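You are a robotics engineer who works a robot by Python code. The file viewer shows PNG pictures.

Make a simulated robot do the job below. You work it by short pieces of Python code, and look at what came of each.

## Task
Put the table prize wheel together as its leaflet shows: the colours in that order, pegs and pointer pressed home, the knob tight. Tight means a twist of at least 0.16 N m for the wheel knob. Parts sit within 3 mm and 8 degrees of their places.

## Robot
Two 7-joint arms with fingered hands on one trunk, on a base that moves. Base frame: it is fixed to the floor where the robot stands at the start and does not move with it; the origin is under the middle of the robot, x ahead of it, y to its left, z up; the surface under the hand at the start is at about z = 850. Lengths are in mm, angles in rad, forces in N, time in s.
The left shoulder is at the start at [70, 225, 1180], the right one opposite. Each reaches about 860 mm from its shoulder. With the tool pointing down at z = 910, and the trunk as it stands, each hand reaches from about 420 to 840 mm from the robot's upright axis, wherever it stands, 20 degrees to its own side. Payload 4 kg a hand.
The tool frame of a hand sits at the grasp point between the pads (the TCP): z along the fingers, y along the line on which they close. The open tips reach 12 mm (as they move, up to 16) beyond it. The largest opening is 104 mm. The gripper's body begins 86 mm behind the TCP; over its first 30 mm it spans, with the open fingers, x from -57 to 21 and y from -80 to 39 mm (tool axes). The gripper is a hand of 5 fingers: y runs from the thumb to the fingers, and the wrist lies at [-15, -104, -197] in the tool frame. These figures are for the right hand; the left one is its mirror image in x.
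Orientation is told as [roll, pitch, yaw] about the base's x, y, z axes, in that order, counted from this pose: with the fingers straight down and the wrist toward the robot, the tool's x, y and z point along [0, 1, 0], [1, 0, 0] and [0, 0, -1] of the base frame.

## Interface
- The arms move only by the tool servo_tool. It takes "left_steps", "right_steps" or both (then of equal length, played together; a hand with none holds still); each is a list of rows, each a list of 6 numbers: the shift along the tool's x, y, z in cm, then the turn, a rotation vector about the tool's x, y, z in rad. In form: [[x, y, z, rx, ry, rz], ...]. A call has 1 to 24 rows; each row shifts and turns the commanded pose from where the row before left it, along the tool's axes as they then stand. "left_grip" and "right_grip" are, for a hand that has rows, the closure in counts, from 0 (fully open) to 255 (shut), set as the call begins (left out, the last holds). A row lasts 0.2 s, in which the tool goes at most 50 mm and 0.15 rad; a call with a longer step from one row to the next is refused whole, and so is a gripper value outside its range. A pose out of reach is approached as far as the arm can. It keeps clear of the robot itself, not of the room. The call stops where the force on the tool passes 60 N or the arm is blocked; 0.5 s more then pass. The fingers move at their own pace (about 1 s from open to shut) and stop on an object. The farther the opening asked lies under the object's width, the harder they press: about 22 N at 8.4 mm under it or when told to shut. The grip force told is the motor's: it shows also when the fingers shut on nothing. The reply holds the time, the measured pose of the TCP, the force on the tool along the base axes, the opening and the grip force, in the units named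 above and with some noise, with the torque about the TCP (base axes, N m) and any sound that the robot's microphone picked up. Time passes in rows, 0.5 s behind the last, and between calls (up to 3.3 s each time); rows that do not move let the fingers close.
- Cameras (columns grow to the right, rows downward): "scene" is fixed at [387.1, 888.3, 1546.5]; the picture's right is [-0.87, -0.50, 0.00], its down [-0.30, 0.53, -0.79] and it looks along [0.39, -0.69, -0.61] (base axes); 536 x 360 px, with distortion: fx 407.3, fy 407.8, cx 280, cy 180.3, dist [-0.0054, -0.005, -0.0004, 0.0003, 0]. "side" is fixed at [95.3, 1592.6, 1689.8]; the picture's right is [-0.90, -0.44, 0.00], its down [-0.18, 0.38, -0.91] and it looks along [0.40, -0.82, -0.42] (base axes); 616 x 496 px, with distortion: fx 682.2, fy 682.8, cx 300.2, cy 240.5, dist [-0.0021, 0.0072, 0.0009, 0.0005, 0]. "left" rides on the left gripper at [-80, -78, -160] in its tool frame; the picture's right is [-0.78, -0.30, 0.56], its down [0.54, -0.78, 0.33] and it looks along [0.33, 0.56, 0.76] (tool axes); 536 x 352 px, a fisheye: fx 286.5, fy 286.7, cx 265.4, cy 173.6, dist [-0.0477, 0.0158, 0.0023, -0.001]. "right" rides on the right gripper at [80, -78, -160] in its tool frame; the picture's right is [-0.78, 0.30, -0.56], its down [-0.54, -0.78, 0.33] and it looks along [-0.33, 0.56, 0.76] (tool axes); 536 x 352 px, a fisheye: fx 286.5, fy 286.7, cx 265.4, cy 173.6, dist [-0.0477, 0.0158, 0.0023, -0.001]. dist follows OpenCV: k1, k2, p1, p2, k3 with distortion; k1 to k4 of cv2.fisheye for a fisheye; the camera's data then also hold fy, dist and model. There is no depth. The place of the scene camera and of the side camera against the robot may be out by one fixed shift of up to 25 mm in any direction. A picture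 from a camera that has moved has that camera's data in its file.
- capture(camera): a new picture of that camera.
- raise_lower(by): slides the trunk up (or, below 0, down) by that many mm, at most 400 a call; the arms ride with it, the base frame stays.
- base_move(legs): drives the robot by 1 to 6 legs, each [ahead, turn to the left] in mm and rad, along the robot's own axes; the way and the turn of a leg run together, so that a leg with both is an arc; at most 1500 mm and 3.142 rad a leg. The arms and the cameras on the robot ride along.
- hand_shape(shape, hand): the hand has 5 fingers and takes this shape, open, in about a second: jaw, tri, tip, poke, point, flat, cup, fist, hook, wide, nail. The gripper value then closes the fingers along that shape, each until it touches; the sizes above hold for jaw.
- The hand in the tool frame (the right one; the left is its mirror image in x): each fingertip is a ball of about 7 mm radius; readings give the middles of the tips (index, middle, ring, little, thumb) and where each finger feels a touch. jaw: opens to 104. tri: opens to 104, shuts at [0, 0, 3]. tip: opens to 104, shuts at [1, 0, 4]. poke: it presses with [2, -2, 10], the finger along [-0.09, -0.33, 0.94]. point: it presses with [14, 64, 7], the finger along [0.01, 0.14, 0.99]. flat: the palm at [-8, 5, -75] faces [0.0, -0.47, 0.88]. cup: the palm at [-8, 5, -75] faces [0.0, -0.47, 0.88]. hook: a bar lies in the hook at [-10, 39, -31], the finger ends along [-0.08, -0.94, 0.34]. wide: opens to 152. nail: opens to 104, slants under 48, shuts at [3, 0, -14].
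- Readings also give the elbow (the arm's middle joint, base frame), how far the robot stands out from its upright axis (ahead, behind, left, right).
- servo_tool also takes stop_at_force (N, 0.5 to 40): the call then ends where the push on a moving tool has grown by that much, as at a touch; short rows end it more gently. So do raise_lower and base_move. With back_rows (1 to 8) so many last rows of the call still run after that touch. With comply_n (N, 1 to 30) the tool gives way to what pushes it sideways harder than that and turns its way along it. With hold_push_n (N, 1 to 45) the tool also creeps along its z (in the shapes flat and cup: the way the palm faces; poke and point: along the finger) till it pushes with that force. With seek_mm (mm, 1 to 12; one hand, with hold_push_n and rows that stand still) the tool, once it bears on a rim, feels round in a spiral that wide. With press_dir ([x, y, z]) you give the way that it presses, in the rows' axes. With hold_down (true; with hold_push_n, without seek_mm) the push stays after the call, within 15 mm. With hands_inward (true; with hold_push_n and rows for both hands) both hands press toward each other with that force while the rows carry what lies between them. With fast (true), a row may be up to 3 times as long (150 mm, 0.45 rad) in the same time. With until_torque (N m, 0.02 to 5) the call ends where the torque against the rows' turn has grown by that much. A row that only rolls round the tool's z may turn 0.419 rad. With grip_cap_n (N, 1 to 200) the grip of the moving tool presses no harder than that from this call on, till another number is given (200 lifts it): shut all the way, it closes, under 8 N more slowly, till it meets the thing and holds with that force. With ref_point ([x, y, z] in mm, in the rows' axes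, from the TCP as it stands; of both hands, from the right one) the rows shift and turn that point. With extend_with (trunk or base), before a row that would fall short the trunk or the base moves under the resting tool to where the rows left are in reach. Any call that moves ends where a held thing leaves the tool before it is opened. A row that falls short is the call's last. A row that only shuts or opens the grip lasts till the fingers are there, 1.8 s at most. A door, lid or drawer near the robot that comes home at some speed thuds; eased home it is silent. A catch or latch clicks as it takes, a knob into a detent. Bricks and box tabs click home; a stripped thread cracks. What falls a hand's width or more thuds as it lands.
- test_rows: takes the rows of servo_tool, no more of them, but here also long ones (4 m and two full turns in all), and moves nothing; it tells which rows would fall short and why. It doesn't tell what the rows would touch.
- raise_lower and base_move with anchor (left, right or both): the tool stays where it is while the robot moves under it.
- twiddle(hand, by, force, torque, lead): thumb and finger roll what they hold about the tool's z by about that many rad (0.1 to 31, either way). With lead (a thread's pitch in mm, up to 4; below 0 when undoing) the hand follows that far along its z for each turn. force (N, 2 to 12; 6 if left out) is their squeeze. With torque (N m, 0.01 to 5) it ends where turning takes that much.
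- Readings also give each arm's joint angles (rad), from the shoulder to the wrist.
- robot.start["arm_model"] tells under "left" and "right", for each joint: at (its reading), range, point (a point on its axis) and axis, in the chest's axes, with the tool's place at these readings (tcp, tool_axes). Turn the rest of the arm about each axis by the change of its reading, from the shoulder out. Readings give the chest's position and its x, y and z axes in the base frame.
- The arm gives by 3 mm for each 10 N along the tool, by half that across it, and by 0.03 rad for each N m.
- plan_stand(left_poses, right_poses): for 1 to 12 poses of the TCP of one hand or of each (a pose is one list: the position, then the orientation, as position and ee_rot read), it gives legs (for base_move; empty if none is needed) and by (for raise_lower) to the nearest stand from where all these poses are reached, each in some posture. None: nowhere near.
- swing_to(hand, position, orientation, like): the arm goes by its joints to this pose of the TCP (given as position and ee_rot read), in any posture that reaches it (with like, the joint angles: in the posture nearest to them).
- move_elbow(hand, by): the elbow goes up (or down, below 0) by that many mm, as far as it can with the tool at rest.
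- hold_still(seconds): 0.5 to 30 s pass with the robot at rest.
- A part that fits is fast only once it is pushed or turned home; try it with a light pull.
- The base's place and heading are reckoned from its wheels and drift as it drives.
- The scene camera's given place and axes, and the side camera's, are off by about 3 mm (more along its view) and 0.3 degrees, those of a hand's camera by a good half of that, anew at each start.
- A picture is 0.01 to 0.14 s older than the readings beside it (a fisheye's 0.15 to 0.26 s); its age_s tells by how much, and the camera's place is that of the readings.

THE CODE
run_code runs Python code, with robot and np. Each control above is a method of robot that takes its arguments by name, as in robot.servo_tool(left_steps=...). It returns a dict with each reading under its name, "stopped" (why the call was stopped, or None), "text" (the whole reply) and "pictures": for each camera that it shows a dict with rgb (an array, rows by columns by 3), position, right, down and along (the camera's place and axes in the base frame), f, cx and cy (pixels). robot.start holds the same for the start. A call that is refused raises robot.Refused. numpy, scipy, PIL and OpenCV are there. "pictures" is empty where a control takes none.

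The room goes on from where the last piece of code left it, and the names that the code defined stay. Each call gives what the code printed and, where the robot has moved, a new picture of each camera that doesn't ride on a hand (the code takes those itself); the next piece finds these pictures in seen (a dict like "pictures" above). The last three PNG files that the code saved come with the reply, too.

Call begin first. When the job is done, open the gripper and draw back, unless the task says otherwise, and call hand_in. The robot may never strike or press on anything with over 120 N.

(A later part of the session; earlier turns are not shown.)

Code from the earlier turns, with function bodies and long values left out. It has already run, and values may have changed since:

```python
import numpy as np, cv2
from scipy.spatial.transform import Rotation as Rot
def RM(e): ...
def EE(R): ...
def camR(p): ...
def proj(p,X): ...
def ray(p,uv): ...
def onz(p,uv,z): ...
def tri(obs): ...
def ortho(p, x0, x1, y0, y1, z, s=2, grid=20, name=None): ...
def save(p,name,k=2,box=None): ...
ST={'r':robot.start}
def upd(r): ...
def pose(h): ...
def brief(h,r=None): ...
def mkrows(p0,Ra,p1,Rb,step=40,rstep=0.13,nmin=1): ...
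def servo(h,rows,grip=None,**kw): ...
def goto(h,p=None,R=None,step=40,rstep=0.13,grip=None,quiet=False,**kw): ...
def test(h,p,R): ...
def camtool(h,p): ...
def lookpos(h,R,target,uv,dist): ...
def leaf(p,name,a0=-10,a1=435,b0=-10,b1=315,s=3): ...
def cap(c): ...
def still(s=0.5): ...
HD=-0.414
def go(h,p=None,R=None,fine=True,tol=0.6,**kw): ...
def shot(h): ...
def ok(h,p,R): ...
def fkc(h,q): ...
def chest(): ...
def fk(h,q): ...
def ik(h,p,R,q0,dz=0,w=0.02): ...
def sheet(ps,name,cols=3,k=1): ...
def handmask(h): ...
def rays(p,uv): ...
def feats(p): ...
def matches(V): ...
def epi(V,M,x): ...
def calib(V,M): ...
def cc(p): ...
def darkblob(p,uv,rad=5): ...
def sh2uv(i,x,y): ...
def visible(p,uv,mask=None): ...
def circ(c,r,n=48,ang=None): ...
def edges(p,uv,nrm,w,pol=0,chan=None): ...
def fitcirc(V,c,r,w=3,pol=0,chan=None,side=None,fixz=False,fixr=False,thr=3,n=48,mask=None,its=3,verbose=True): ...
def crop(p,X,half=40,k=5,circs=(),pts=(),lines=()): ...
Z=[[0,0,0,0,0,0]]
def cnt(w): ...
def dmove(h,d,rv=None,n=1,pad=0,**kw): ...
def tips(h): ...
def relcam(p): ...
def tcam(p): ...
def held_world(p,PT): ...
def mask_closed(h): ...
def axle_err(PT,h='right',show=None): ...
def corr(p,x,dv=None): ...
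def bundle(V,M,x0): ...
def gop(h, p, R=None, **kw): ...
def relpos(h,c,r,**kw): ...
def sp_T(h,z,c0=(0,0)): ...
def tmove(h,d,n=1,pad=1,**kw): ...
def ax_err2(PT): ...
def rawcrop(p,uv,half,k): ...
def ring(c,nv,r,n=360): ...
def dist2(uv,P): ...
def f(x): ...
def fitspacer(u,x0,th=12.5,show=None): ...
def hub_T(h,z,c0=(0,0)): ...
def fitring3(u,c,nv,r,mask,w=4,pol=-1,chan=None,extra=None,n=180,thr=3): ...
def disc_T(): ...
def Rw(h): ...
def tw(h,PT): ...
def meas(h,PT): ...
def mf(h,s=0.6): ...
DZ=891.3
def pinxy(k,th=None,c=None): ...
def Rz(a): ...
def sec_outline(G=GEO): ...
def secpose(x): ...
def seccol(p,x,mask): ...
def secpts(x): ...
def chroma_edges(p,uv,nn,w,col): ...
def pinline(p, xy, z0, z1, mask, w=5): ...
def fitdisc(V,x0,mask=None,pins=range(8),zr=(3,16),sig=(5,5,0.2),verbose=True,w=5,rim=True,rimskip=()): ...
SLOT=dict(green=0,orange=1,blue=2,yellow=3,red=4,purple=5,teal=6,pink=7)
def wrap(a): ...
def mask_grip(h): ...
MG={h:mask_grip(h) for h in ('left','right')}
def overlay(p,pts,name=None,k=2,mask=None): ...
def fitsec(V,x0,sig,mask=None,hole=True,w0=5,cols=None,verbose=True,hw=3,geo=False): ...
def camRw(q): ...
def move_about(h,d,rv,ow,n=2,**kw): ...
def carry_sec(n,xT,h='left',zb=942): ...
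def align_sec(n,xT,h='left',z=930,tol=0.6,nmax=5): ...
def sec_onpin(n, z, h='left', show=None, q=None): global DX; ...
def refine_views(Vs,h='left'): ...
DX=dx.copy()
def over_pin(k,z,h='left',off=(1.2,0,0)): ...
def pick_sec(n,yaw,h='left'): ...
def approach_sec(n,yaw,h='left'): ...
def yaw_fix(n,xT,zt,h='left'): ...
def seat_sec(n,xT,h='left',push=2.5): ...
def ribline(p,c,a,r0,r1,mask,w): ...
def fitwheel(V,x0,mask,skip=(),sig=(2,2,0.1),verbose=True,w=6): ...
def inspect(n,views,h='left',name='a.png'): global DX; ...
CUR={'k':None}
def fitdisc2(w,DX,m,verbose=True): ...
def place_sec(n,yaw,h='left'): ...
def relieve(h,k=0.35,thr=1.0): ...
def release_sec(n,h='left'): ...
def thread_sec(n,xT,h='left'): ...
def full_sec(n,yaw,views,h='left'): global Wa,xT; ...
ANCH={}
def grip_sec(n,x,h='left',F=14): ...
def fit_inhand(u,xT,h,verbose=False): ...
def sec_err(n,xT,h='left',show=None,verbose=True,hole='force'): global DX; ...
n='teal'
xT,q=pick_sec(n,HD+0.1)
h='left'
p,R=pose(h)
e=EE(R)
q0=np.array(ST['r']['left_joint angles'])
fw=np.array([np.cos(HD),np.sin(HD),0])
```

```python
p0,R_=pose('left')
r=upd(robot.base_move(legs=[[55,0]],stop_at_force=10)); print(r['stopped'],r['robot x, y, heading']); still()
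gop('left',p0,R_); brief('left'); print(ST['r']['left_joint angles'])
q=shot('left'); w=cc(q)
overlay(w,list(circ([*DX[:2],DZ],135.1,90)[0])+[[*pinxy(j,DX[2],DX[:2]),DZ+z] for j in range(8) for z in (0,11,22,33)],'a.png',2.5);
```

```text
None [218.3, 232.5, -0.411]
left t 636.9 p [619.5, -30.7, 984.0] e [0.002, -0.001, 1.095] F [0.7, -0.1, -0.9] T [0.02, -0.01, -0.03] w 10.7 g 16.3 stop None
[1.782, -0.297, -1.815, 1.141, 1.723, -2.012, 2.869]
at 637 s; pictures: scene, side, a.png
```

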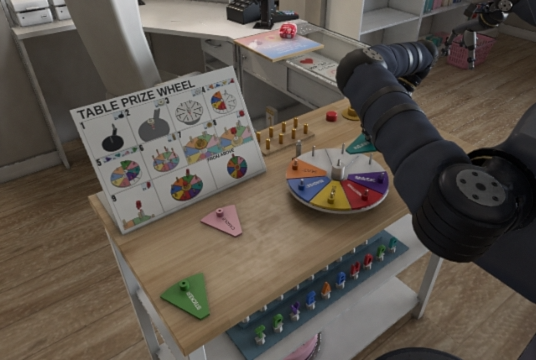

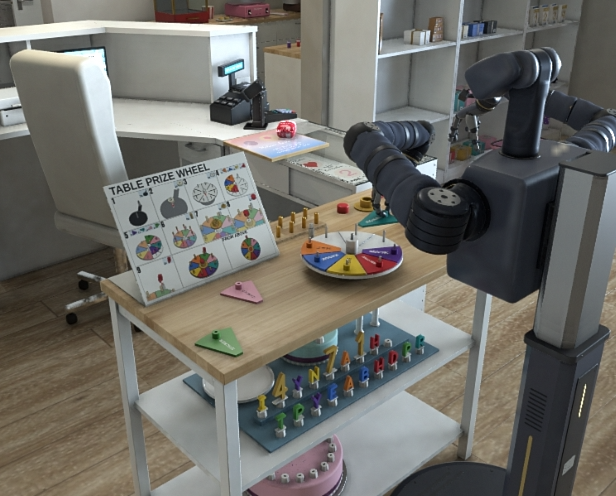

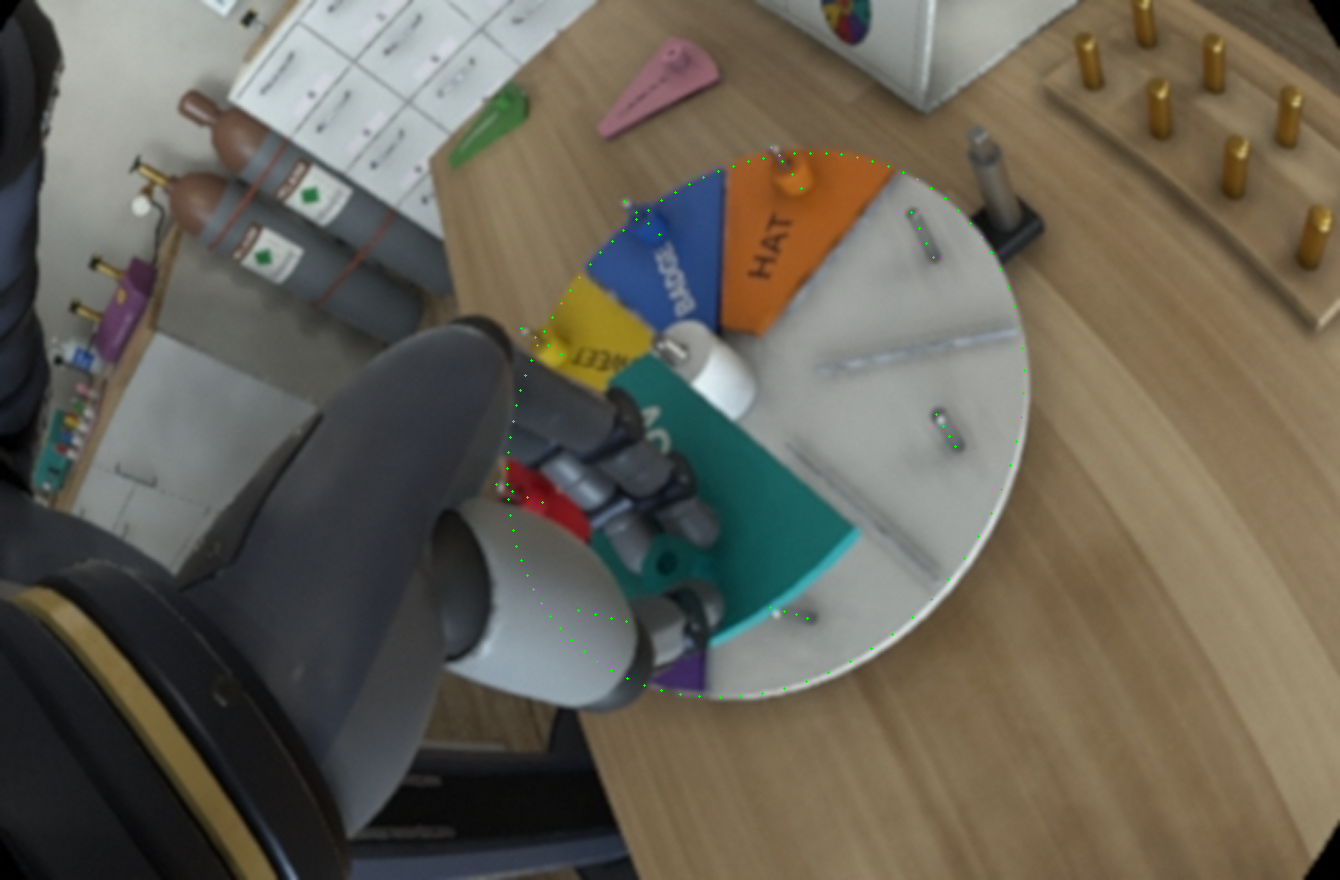

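```python
p,R=pose(h); e=EE(R)
for dy in (0,0.06,0.12): print(dy,test(h,[p[0],p[1],907],[e[0],e[1],e[2]+dy])[:150])
r=dmove(h,[0,0,-24],n=4,pad=1); print(r['stopped']); still(); brief(h); print(ST['r']['left_joint angles'])
xT,d,rv,ow,dx=sec_err(n,xT,show='a.png')
```

```text
0 every row is in reach
left fingertips at the last pose, as now bent (base frame): [[631.0, -25.0, 903.0], [617.0, -16.0, 904.0], [595.0, -24.0, 972.0]
0.06 every row is in reach
left fingertips at the last pose, as now bent (base frame): [[631.0, -24.0, 903.0], [616.0, -16.0, 904.0], [594.0, -26.0, 972.0]
0.12 every row is in reach
left fingertips at the last pose, as now bent (base frame): [[630.0, -24.0, 903.0], [615.0, -16.0, 904.0], [594.0, -27.0, 972.0]
None
left t 638.9 p [618.9, -31.1, 959.7] e [0.002, -0.001, 1.095] F [-0.4, 0.2, -0.5] T [-0.01, -0.02, 0.0] w 10.8 g 16.1 stop None
[1.689, -0.295, -1.803, 1.14, 1.635, -2.009, 2.889]
sec [  0.9    1.75 -17.73] [3.0614 0.0047 0.0309]  n [24, 0, 8, 1] bias [0.02, None, -0.13, 0.33] med 0.07 hole [0.1 1.1]
wheel [673.794   63.3939  -0.5248] rim 17 pins [(0, 0.0), (7, 0.0)] ribs [0.5, 0.2] sec [(1, 51, 0.36), (2, 47, 0.45), (3, 20, 0.53)]
  held [617.5 -29.2 942.3] d [ 0.13 -4.31] rv [ 0.0237 -0.0198  0.0298]
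at 639 s; pictures: scene, side, a.png
```

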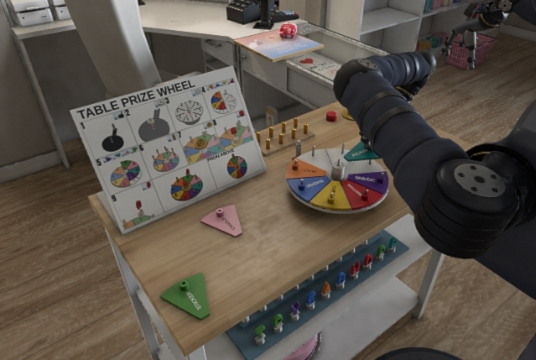

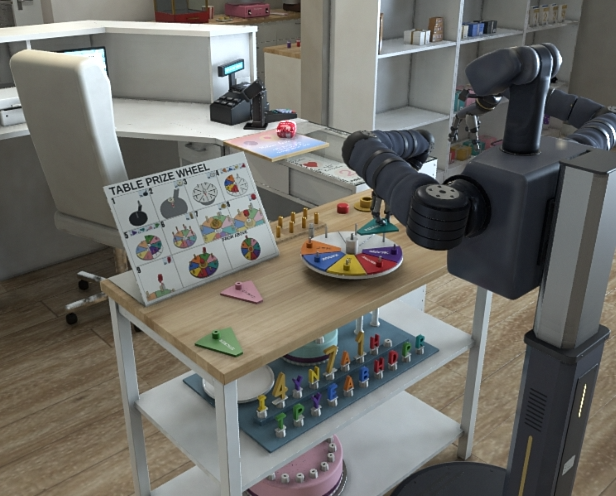

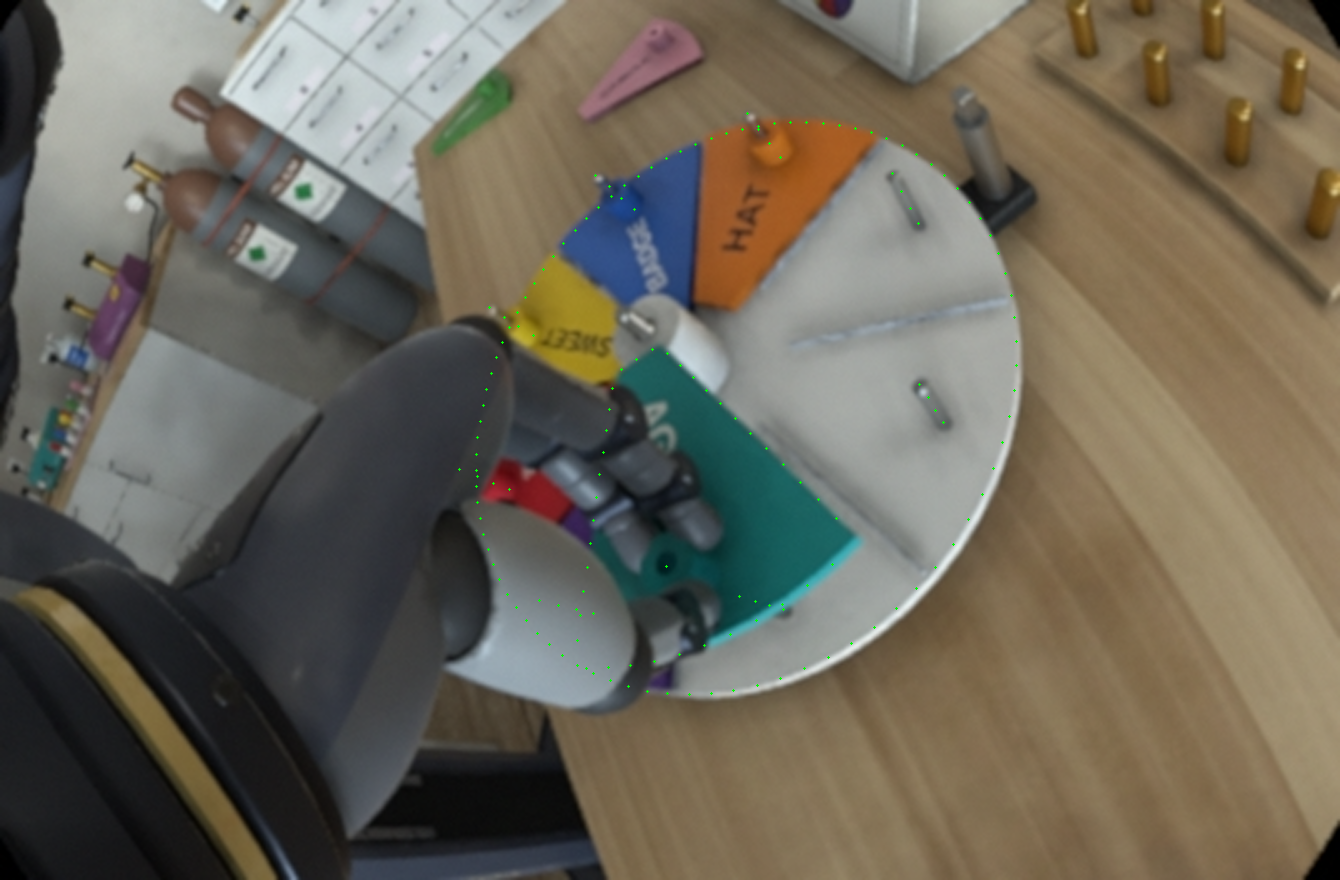

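```python
def fit_inhand(u,xT,h,verbose=False):
    x0=np.array(xT,float); x0[2]=ANCH['z']; x0[4:]=0
    x=fitsec([u],x0,[3,3,.05,.1,.0005,.0005],MG[h],hole='force',verbose=verbose,w0=7,hw=5)
    return x
xT,d,rv,ow=align_sec(n,xT,h)
def thread_only(n,xT,d,ow,h='left'):
    for tr in range(3):
        r=dmove(h,[d[0]*.6,d[1]*.6,910-ow[2]],n=12,stop_at_force=3.2); F=mf(h); zb=meas(h,xT[:3])[2]; print(r['stopped'],F,zb)
        if zb<914: break
        xT,d,rv,ow,dx=sec_err(n,xT,h,verbose=False); print('  retry',d.round(2),ow.round(1),dx)
        if ow[2]<920: continue
        dmove(h,[d[0]*.8,d[1]*.8,2.5],n=2,pad=1); still(); xT,d,rv,ow,dx=sec_err(n,xT,h,verbose=False); print('  retry',d.round(2),ow.round(1),dx)
    return xT,zb
xT,zb=thread_only(n,xT,d,ow)
if zb<914:
    relieve(h); yaw_fix(n,xT,900,h); x,er=sec_onpin(n,900,h,show='b.png'); relieve(h); zb=seat_sec(n,xT,h)
```

```text
held [617.7 -29.  942.3] d [ 0.05 -4.54] rv [-0.0018 -0.0019  0.0311] th -0.5247
  held [618.5 -33.7 929.7] d [-0.02  0.46] rv [-0.0023 -0.0013 -0.0023] th -0.5248
stopped in row 5 (left hand): the force on the tool changed by as much as was asked; the commanded pose now lies on the row's line, as far along as the tool got [-0.85 -1.12  1.02] 924.4769981840162
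  retry [-0.31  1.26] [618.3 -33.7 924.5] [673.68199965  64.75692003  -0.5207833 ]
  retry [-1.    0.53] [619.1 -32.9 927.6] [674.21664967  64.59885614  -0.52486299]
stopped in row 4 (left hand): the force on the tool changed by as much as was asked; the commanded pose now lies on the row's line, as far along as the tool got [-0.58 -1.1   1.25] 925.3928820582694
  retry [0.84 2.59] [618.  -34.9 925.4] [674.84888923  64.64182231  -0.52419862]
  retry [-1.    0.35] [618.2 -32.8 926.7] [674.31347156  63.88919948  -0.53495516]
stopped in row 4 (left hand): the force on the tool changed by as much as was asked; the commanded pose now lies on the row's line, as far along as the tool got [-1.41 -1.65  1.9 ] 926.9746206568417
  retry [-0.41  1.86] [617.5 -32.5 927. ] [674.274017    65.63393267  -0.53590411]
  retry [-1.66 -1.89] [617.7 -29.6 928.2] [673.98694166  64.38238078  -0.54380583]
at 650 s; pictures: scene, side
```

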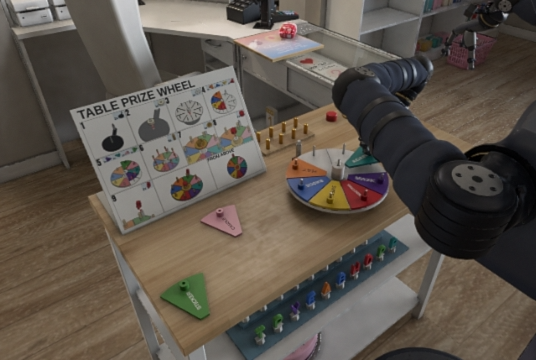

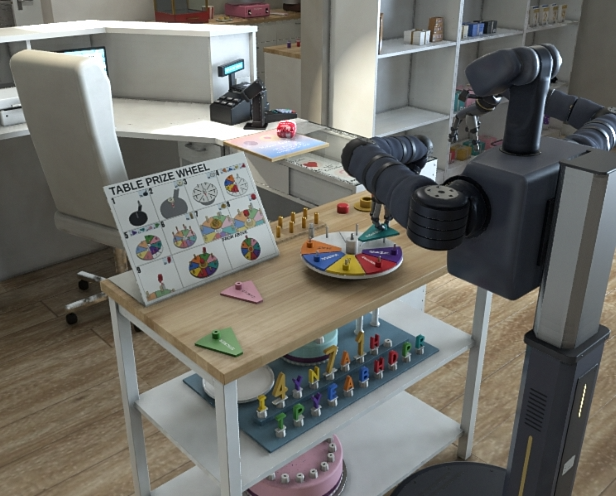

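```python
DX[:2]=[673.7,63.0]
def fitdisc2(w,DX,m,verbose=True): return fitwheel([w],DX,m,skip=[CUR['k']],verbose=verbose,sig=(0.25,0.25,0.1))
dmove(h,[0,0,1.5],pad=1); still()
xT,d,rv,ow,dx=sec_err(n,xT,show='a.png')
tgt=pinxy(6,dx[2],DX[:2]); print(tgt)
d=tgt-ow[:2]+[-0.3,-0.5]
move_about(h,[d[0],d[1],0],rv,ow,pad=1); still(); print(meas(h,xT[:3]))
r=dmove(h,[0,0,-19],n=14,stop_at_force=4,comply_n=1); F=mf(h); ow=meas(h,xT[:3]); print(r['stopped'],F,ow)
```

```text
sec [ -0.39   1.6  -17.73] [3.1145 0.0001 0.    ]  n [24, 0, 9, 0] bias [0.06, None, -0.27, None] med 0.11 hole [-0.   2.8]
wheel [674.3062  64.0716  -0.5475] rim 17 pins [(0, -0.0), (7, 0.1)] ribs [0.8, 1.0] sec [(1, 51, 0.56), (2, 51, 0.76), (3, 23, 0.89)]
  held [618.4 -31.1 929.4] d [-2.4 -0.5] rv [-0.0018 -0.0008 -0.0781]
[615.39954512 -32.62979118]
[614.80233801 -32.0340074  929.47225285]
stopped in row 7 (left hand): the force on the tool changed by as much as was asked; the commanded pose now lies on the row's line, as far along as the tool got [-1.05 -1.73 -0.26] [614.44021644 -33.63369603 922.75198719]
at 655 s; pictures: scene, side, a.png
```

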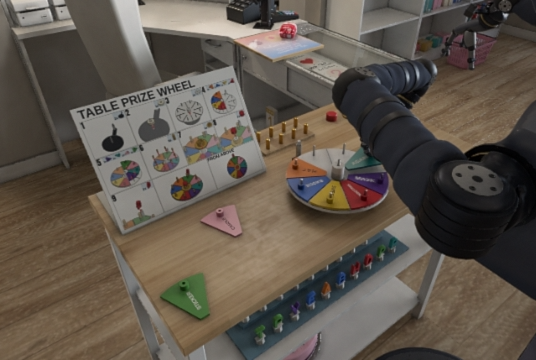

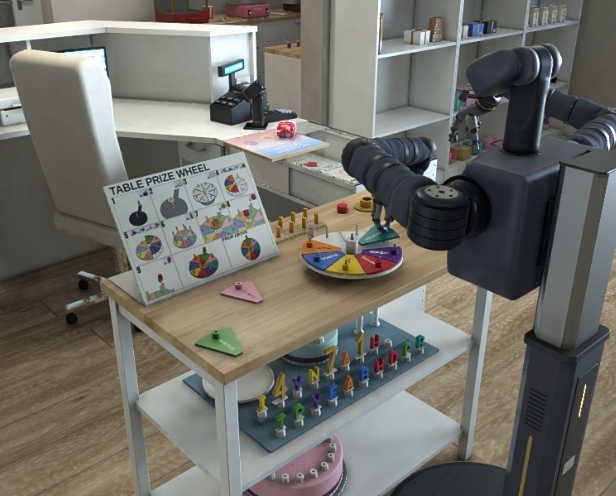

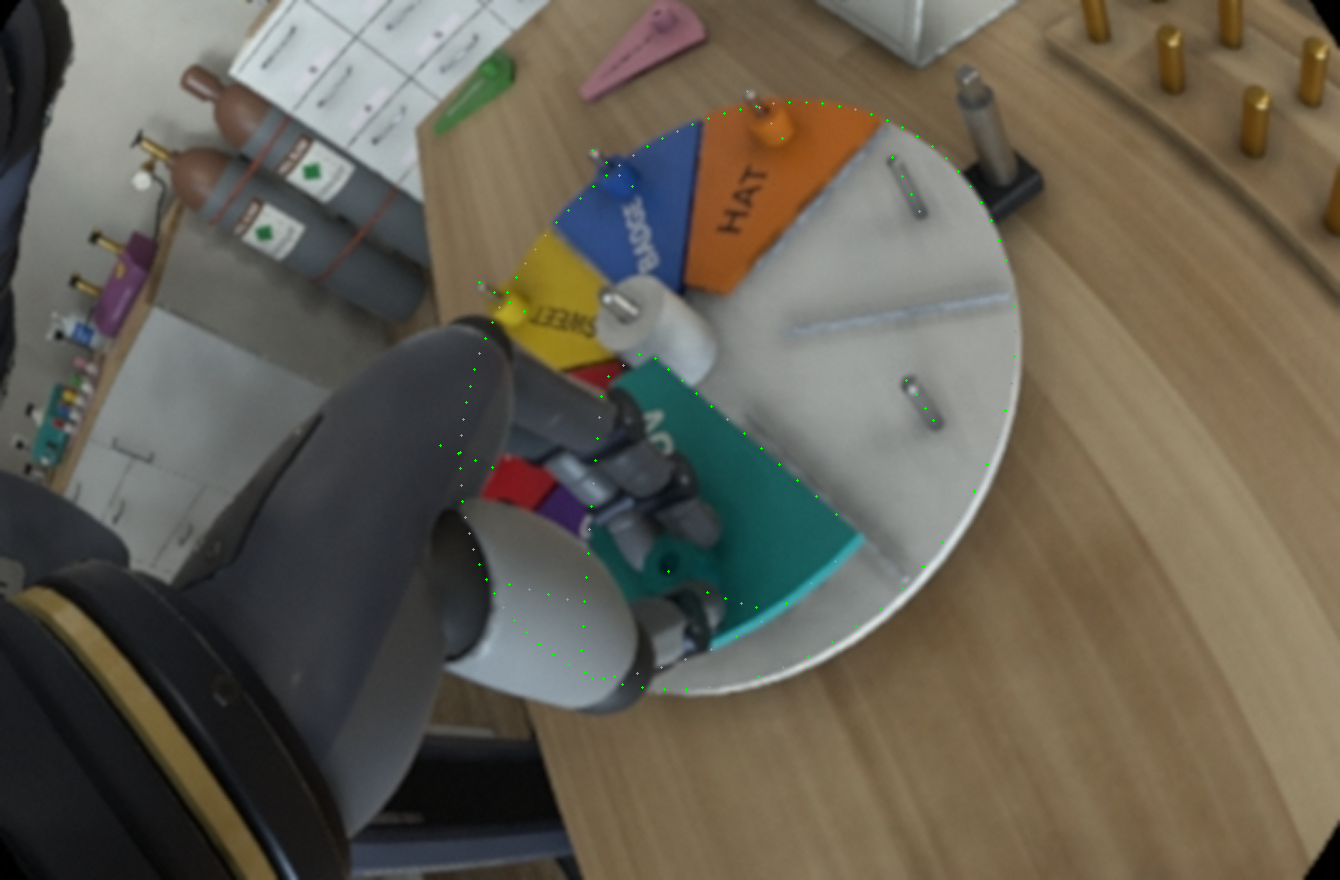

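```python
for i in range(4):
    F=mf(h); ow=meas(h,xT[:3]); print(F,ow.round(1))
    if ow[2]<912: break
    dmove(h,[F[0]*.45,F[1]*.45,0],pad=1)
    r=dmove(h,[0,0,max(-7,909-ow[2])],n=6,stop_at_force=4); print(r['stopped'])
x,er=sec_onpin(n,ow[2],h,show='b.png')
```

```text
[-0.92 -1.58 -0.18] [614.5 -33.6 922.8]
None
[-1.1  -2.45  1.69] [613.1 -33.6 916.8]
None
[-0.89 -2.22  4.34] [614.6 -35.3 909.6]
  onpin z 907.6 off [-1.  -1.2] yaw err -0.0007 th -0.5386 tcp z 927.3
at 661 s; pictures: scene, side, b.png
```

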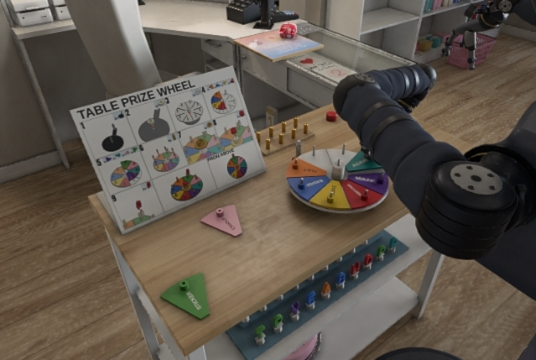

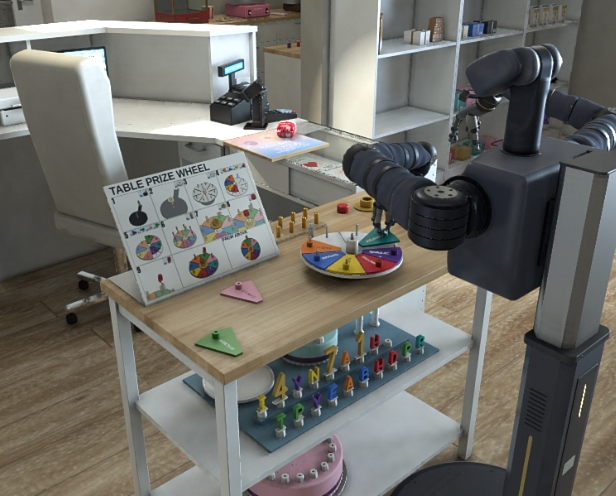

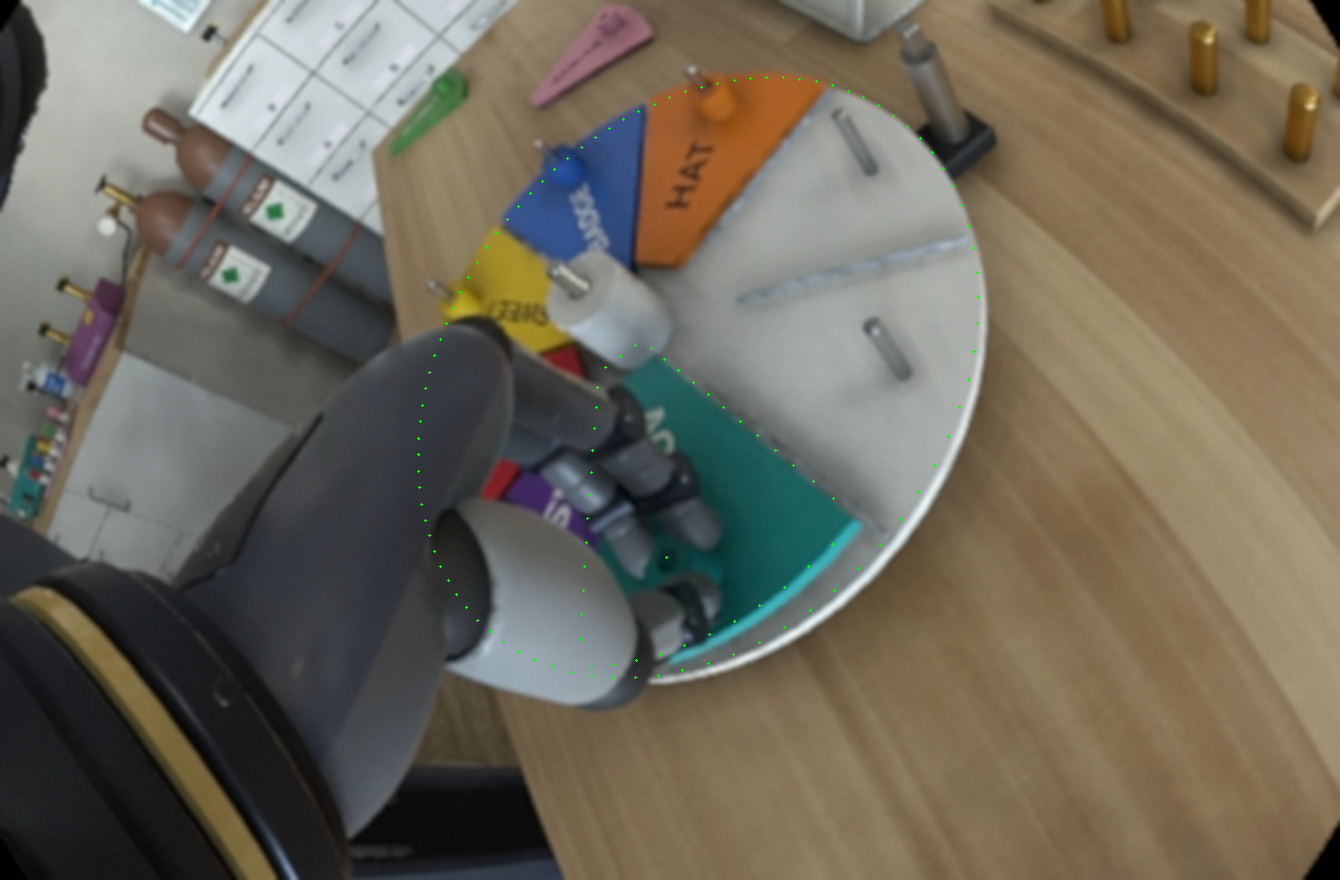

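```python
brief(h); tips(h)
q=shot(h); u=tcam(q)
sheet([crop(u,[0,0,0],35,8),rawcrop(cap('side'),(375,240),35,8),rawcrop(cap('scene'),(360,160),35,8)],'a.png',3)
xf=fitsec([u],[0.5,1.6,-17.7,3.1,0,-0.1],[3,3,2,.1,.1,.2],MG[h],hole='force',w0=7,hw=3)
overlay(u,secpts(xf),'b.png',2.5);
```

```text
left t 661.0 p [616.0, -35.6, 927.8] e [-0.006, 0.003, 1.05] F [-1.9, -2.8, 4.1] T [0.05, -0.03, -0.03] w 10.2 g 15.9 stop None
tips [[-9.3, 10.5, 3.0], [9.8, 12.2, 2.8]] [0.5, -9.7, 2.3] touch [[-5.9, 7.7, 2.9], [6.5, 9.3, 9.0], None, None, [-1.4, -6.2, 3.1]]
sec [ -1.2   -0.49 -16.03] [ 3.1251 -0.0375  0.1722]  n [24, 0, 8, 0] bias [-0.03, None, -0.1, None] med 0.08 hole [0. 0.]
at 661 s; pictures: a.png, b.png
```

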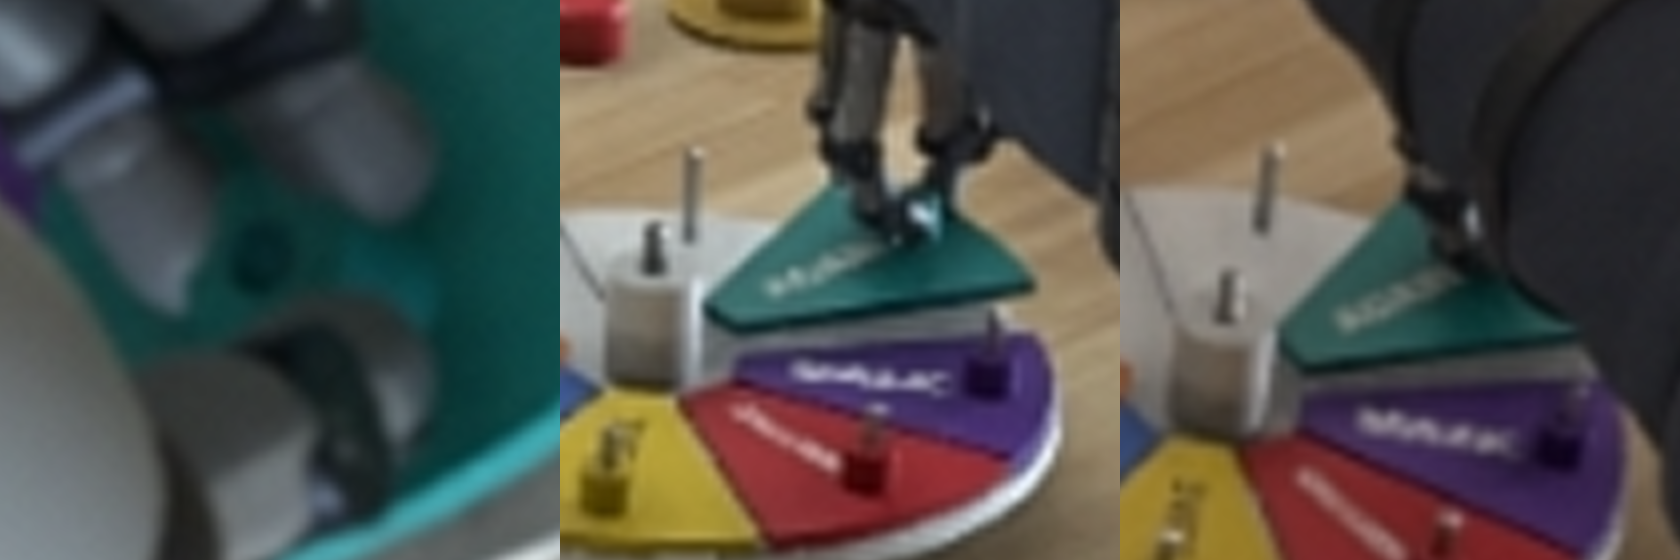

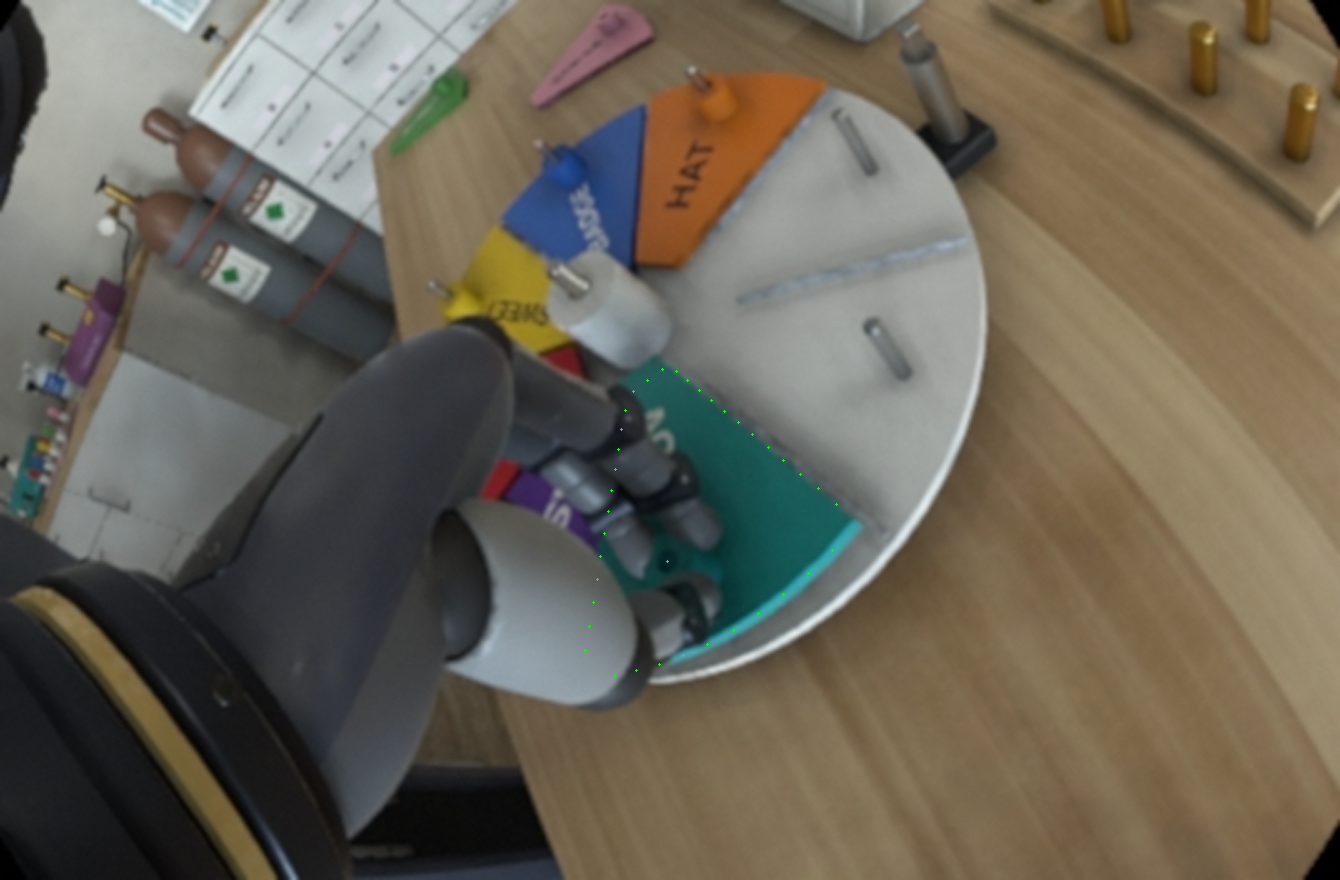

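```python
rad=np.array([np.cos(DX[2]+6*np.pi/4),np.sin(DX[2]+6*np.pi/4)])
ims=[]
for dr,dz in [(1.2,1.5),(1.2,0),(1.0,0)]:
    dmove(h,[*(rad*dr),dz],n=2,pad=1); F=mf(h); print(F,F[:2]@rad,meas(h,[0,0,0]).round(1)); tips(h)
    q=shot(h); u=tcam(q); ims.append((crop(u,[0,0,0],35,7),rawcrop(cap('side'),(375,240),35,7)))
    xf=fitsec([u],xf,[3,3,2,.1,.1,.2],MG[h],hole=False,w0=7)
    if F[:2]@rad<0.2: break
sheet([a for a,b in ims]+[b for a,b in ims],'a.png',len(ims))
```

```text
[-0.17 -0.85  2.  ] 0.8168586476373465 [614.6 -35.8 928.4]
tips [[-9.3, 10.5, 3.0], [10.9, 12.1, 3.5]] [-0.1, -7.9, 1.4] touch [[-6.0, 8.0, 2.8], [6.0, 9.0, 8.8], None, None, [0.8, -5.3, 2.1]]
sec [ -0.63  -0.32 -15.9 ] [ 3.1107 -0.0575  0.1196]  n [24, 0, 8, 1] bias [0.02, None, 0.02, -0.0] med 0.09 hole []
[1.07 1.51 2.07] -1.845067702371786 [614.9 -37.3 928.3]
tips [[-9.3, 10.5, 3.0], [10.3, 13.4, 3.6]] [-0.1, -7.9, 1.4] touch [[-6.4, 8.6, 2.7], [6.7, 10.2, 9.8], None, None, [0.0, -3.9, 2.5]]
sec [  0.22  -0.2  -15.74] [ 3.1044 -0.0462  0.1117]  n [24, 0, 8, 1] bias [-0.0, None, -0.02, -0.0] med 0.07 hole []
at 664 s; pictures: scene, side, a.png
```

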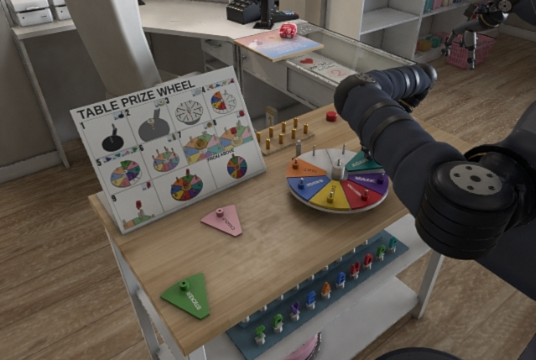

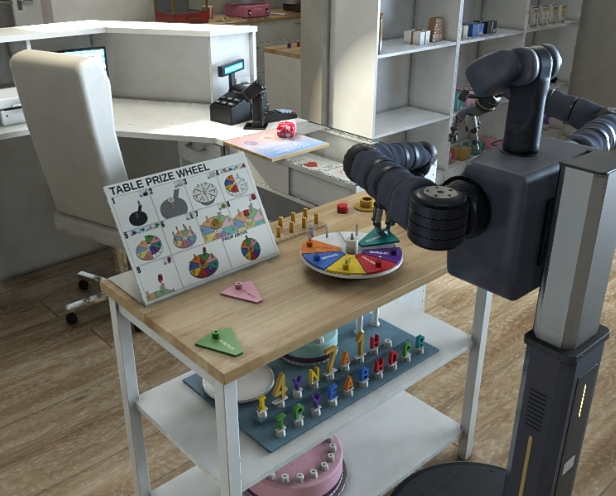

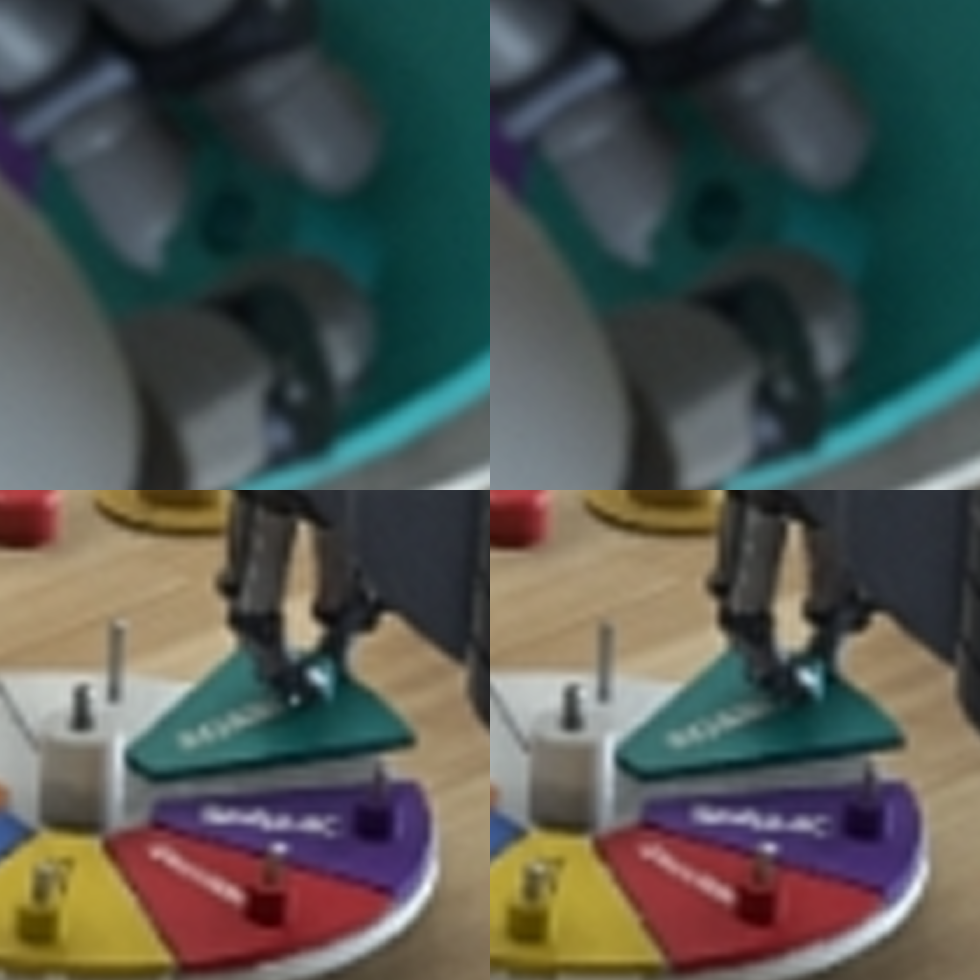

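```python
q=shot(h); o,R=secpose(xf); nw=camRw(q)@R[:,2]; rv=np.cross(nw,[0,0,1]); ow=held_world(q,o+R[:,2]*8); print(nw,rv,ow)
p,Rt=pose(h); print(test(h,p,Rot.from_rotvec(rv).as_matrix()@Rt)[:150])
r=move_about(h,[*(-rad*0.5),0.5],rv*0.85,ow,n=6,stop_at_force=5); print(r['stopped']); F=mf(h); print(F); brief(h)
for i in range(3):
    dmove(h,[F[0]*.35,F[1]*.35,0],pad=1)
    r=dmove(h,[0,0,-3.5],n=4,stop_at_force=3); F=mf(h); print(r['stopped'],F,meas(h,[0,0,0]).round(1))
    if F[2]>2.5: break
q=shot(h); u=tcam(q); xf=fitsec([u],xf,[3,3,2,.1,.1,.2],MG[h],hole=False,w0=7)
sheet([crop(u,[0,0,0],35,8),rawcrop(cap('side'),(375,240),35,8)],'a.png',2)
```

```text
[0.01181091 0.12188637 0.99247379] [ 0.12188637 -0.01181091  0.        ] [615.37916027 -36.27771854 920.54312253]
left hand would fall short: row 1 (row 1: the arm would meet the robot's body; short by 0.0 mm and 0.052 rad; no clear posture reaches the last pose f
None
[ 0.22  0.07 -0.48]
left t 665.7 p [613.7, -37.9, 928.2] e [0.025, -0.054, 1.049] F [-1.2, -0.1, 0.5] T [0.0, -0.01, 0.0] w 9.9 g 11.8 stop None
None [-0.25 -0.02  1.06] [615.2 -37.  925.8]
None [-0.05  0.23  0.72] [614.7 -37.7 922. ]
None [ 0.05  0.36 -0.07] [614.2 -38.  917.3]
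sec [ -0.21  -1.49 -16.  ] [ 3.0878 -0.0569  0.1229]  n [24, 0, 9, 1] bias [0.0, None, -0.01, 0.01] med 0.07 hole []
at 672 s; pictures: scene, side, a.png
```

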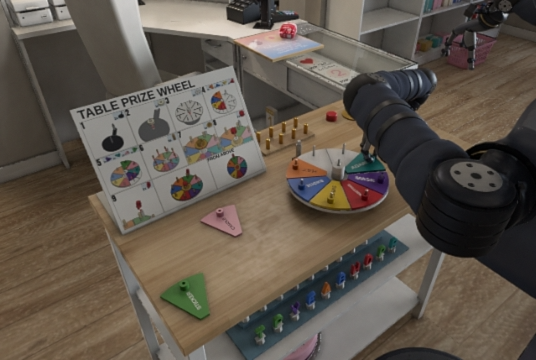

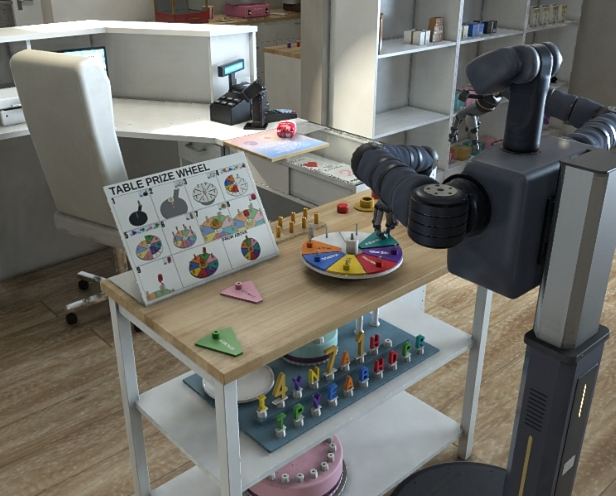

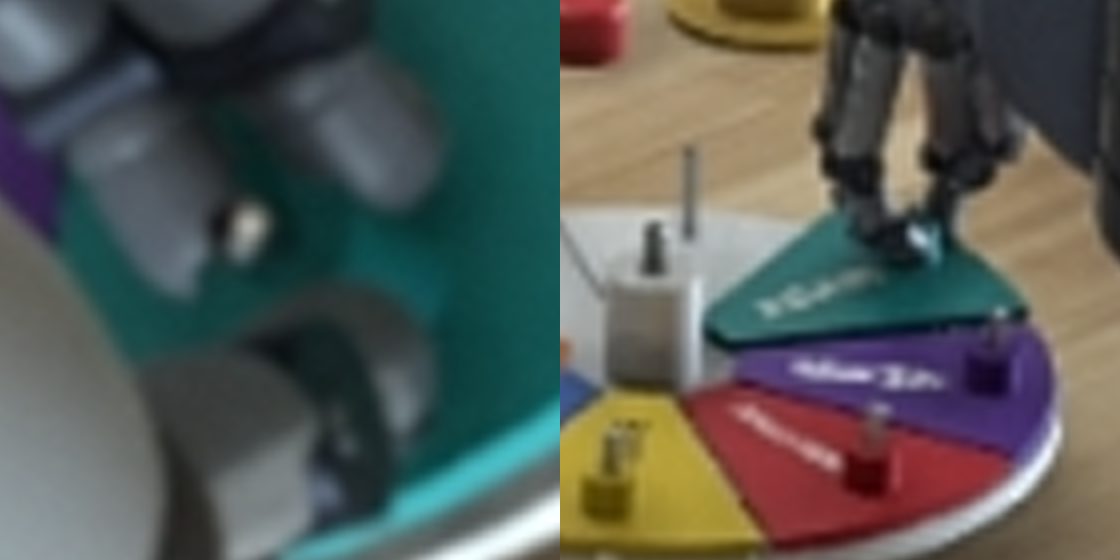

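```python
xT=xf.copy(); ANCH['z']=-16.3; xT[2]=-16.3
zb=seat_sec(n,xT,h); brief(h)
x,er=sec_onpin(n,891.3,h,show='b.png')
```

```text
onpin z 893.7 off [-0.5  0.5] yaw err 0.0396 th -0.5355 tcp z 917.3
None [ 0.2   0.57 -0.03]
  onpin z 895.4 off [-1.2 -1. ] yaw err -0.0068 th -0.5352 tcp z 917.2
pressed zb 895.2 [0.6, 0.1, 1.1]
  onpin z 891.7 off [ 0.  -0.7] yaw err -0.0143 th -0.5334 tcp z 911.5
wiggle -0.04 zb 894.1 [-0.5, 0.6, 2.3] [0.12, -0.01, 0.02]
  onpin z 887.0 off [-1.1 -0.7] yaw err 0.01 th -0.5369 tcp z 910.5
wiggle 0.08 zb 893.9 [0.5, -0.8, 2.6] [0.11, 0.02, -0.01]
  onpin z 893.2 off [-1.  -2.9] yaw err 0.008 th -0.5405 tcp z 910.2
wiggle -0.04 zb 894.2 [1.1, -0.2, 1.7] [0.08, -0.04, 0.0]
  onpin z 885.5 off [-2.5 -0.8] yaw err 0.0094 th -0.5299 tcp z 910.5
left t 686.6 p [613.8, -36.4, 910.3] e [0.024, -0.06, 1.05] F [1.1, -0.2, 1.7] T [0.08, -0.04, 0.0] w 9.7 g 15.9 stop None
  onpin z 885.4 off [-2.6 -0.7] yaw err 0.0098 th -0.5296 tcp z 910.5
at 687 s; pictures: scene, side, b.png
```

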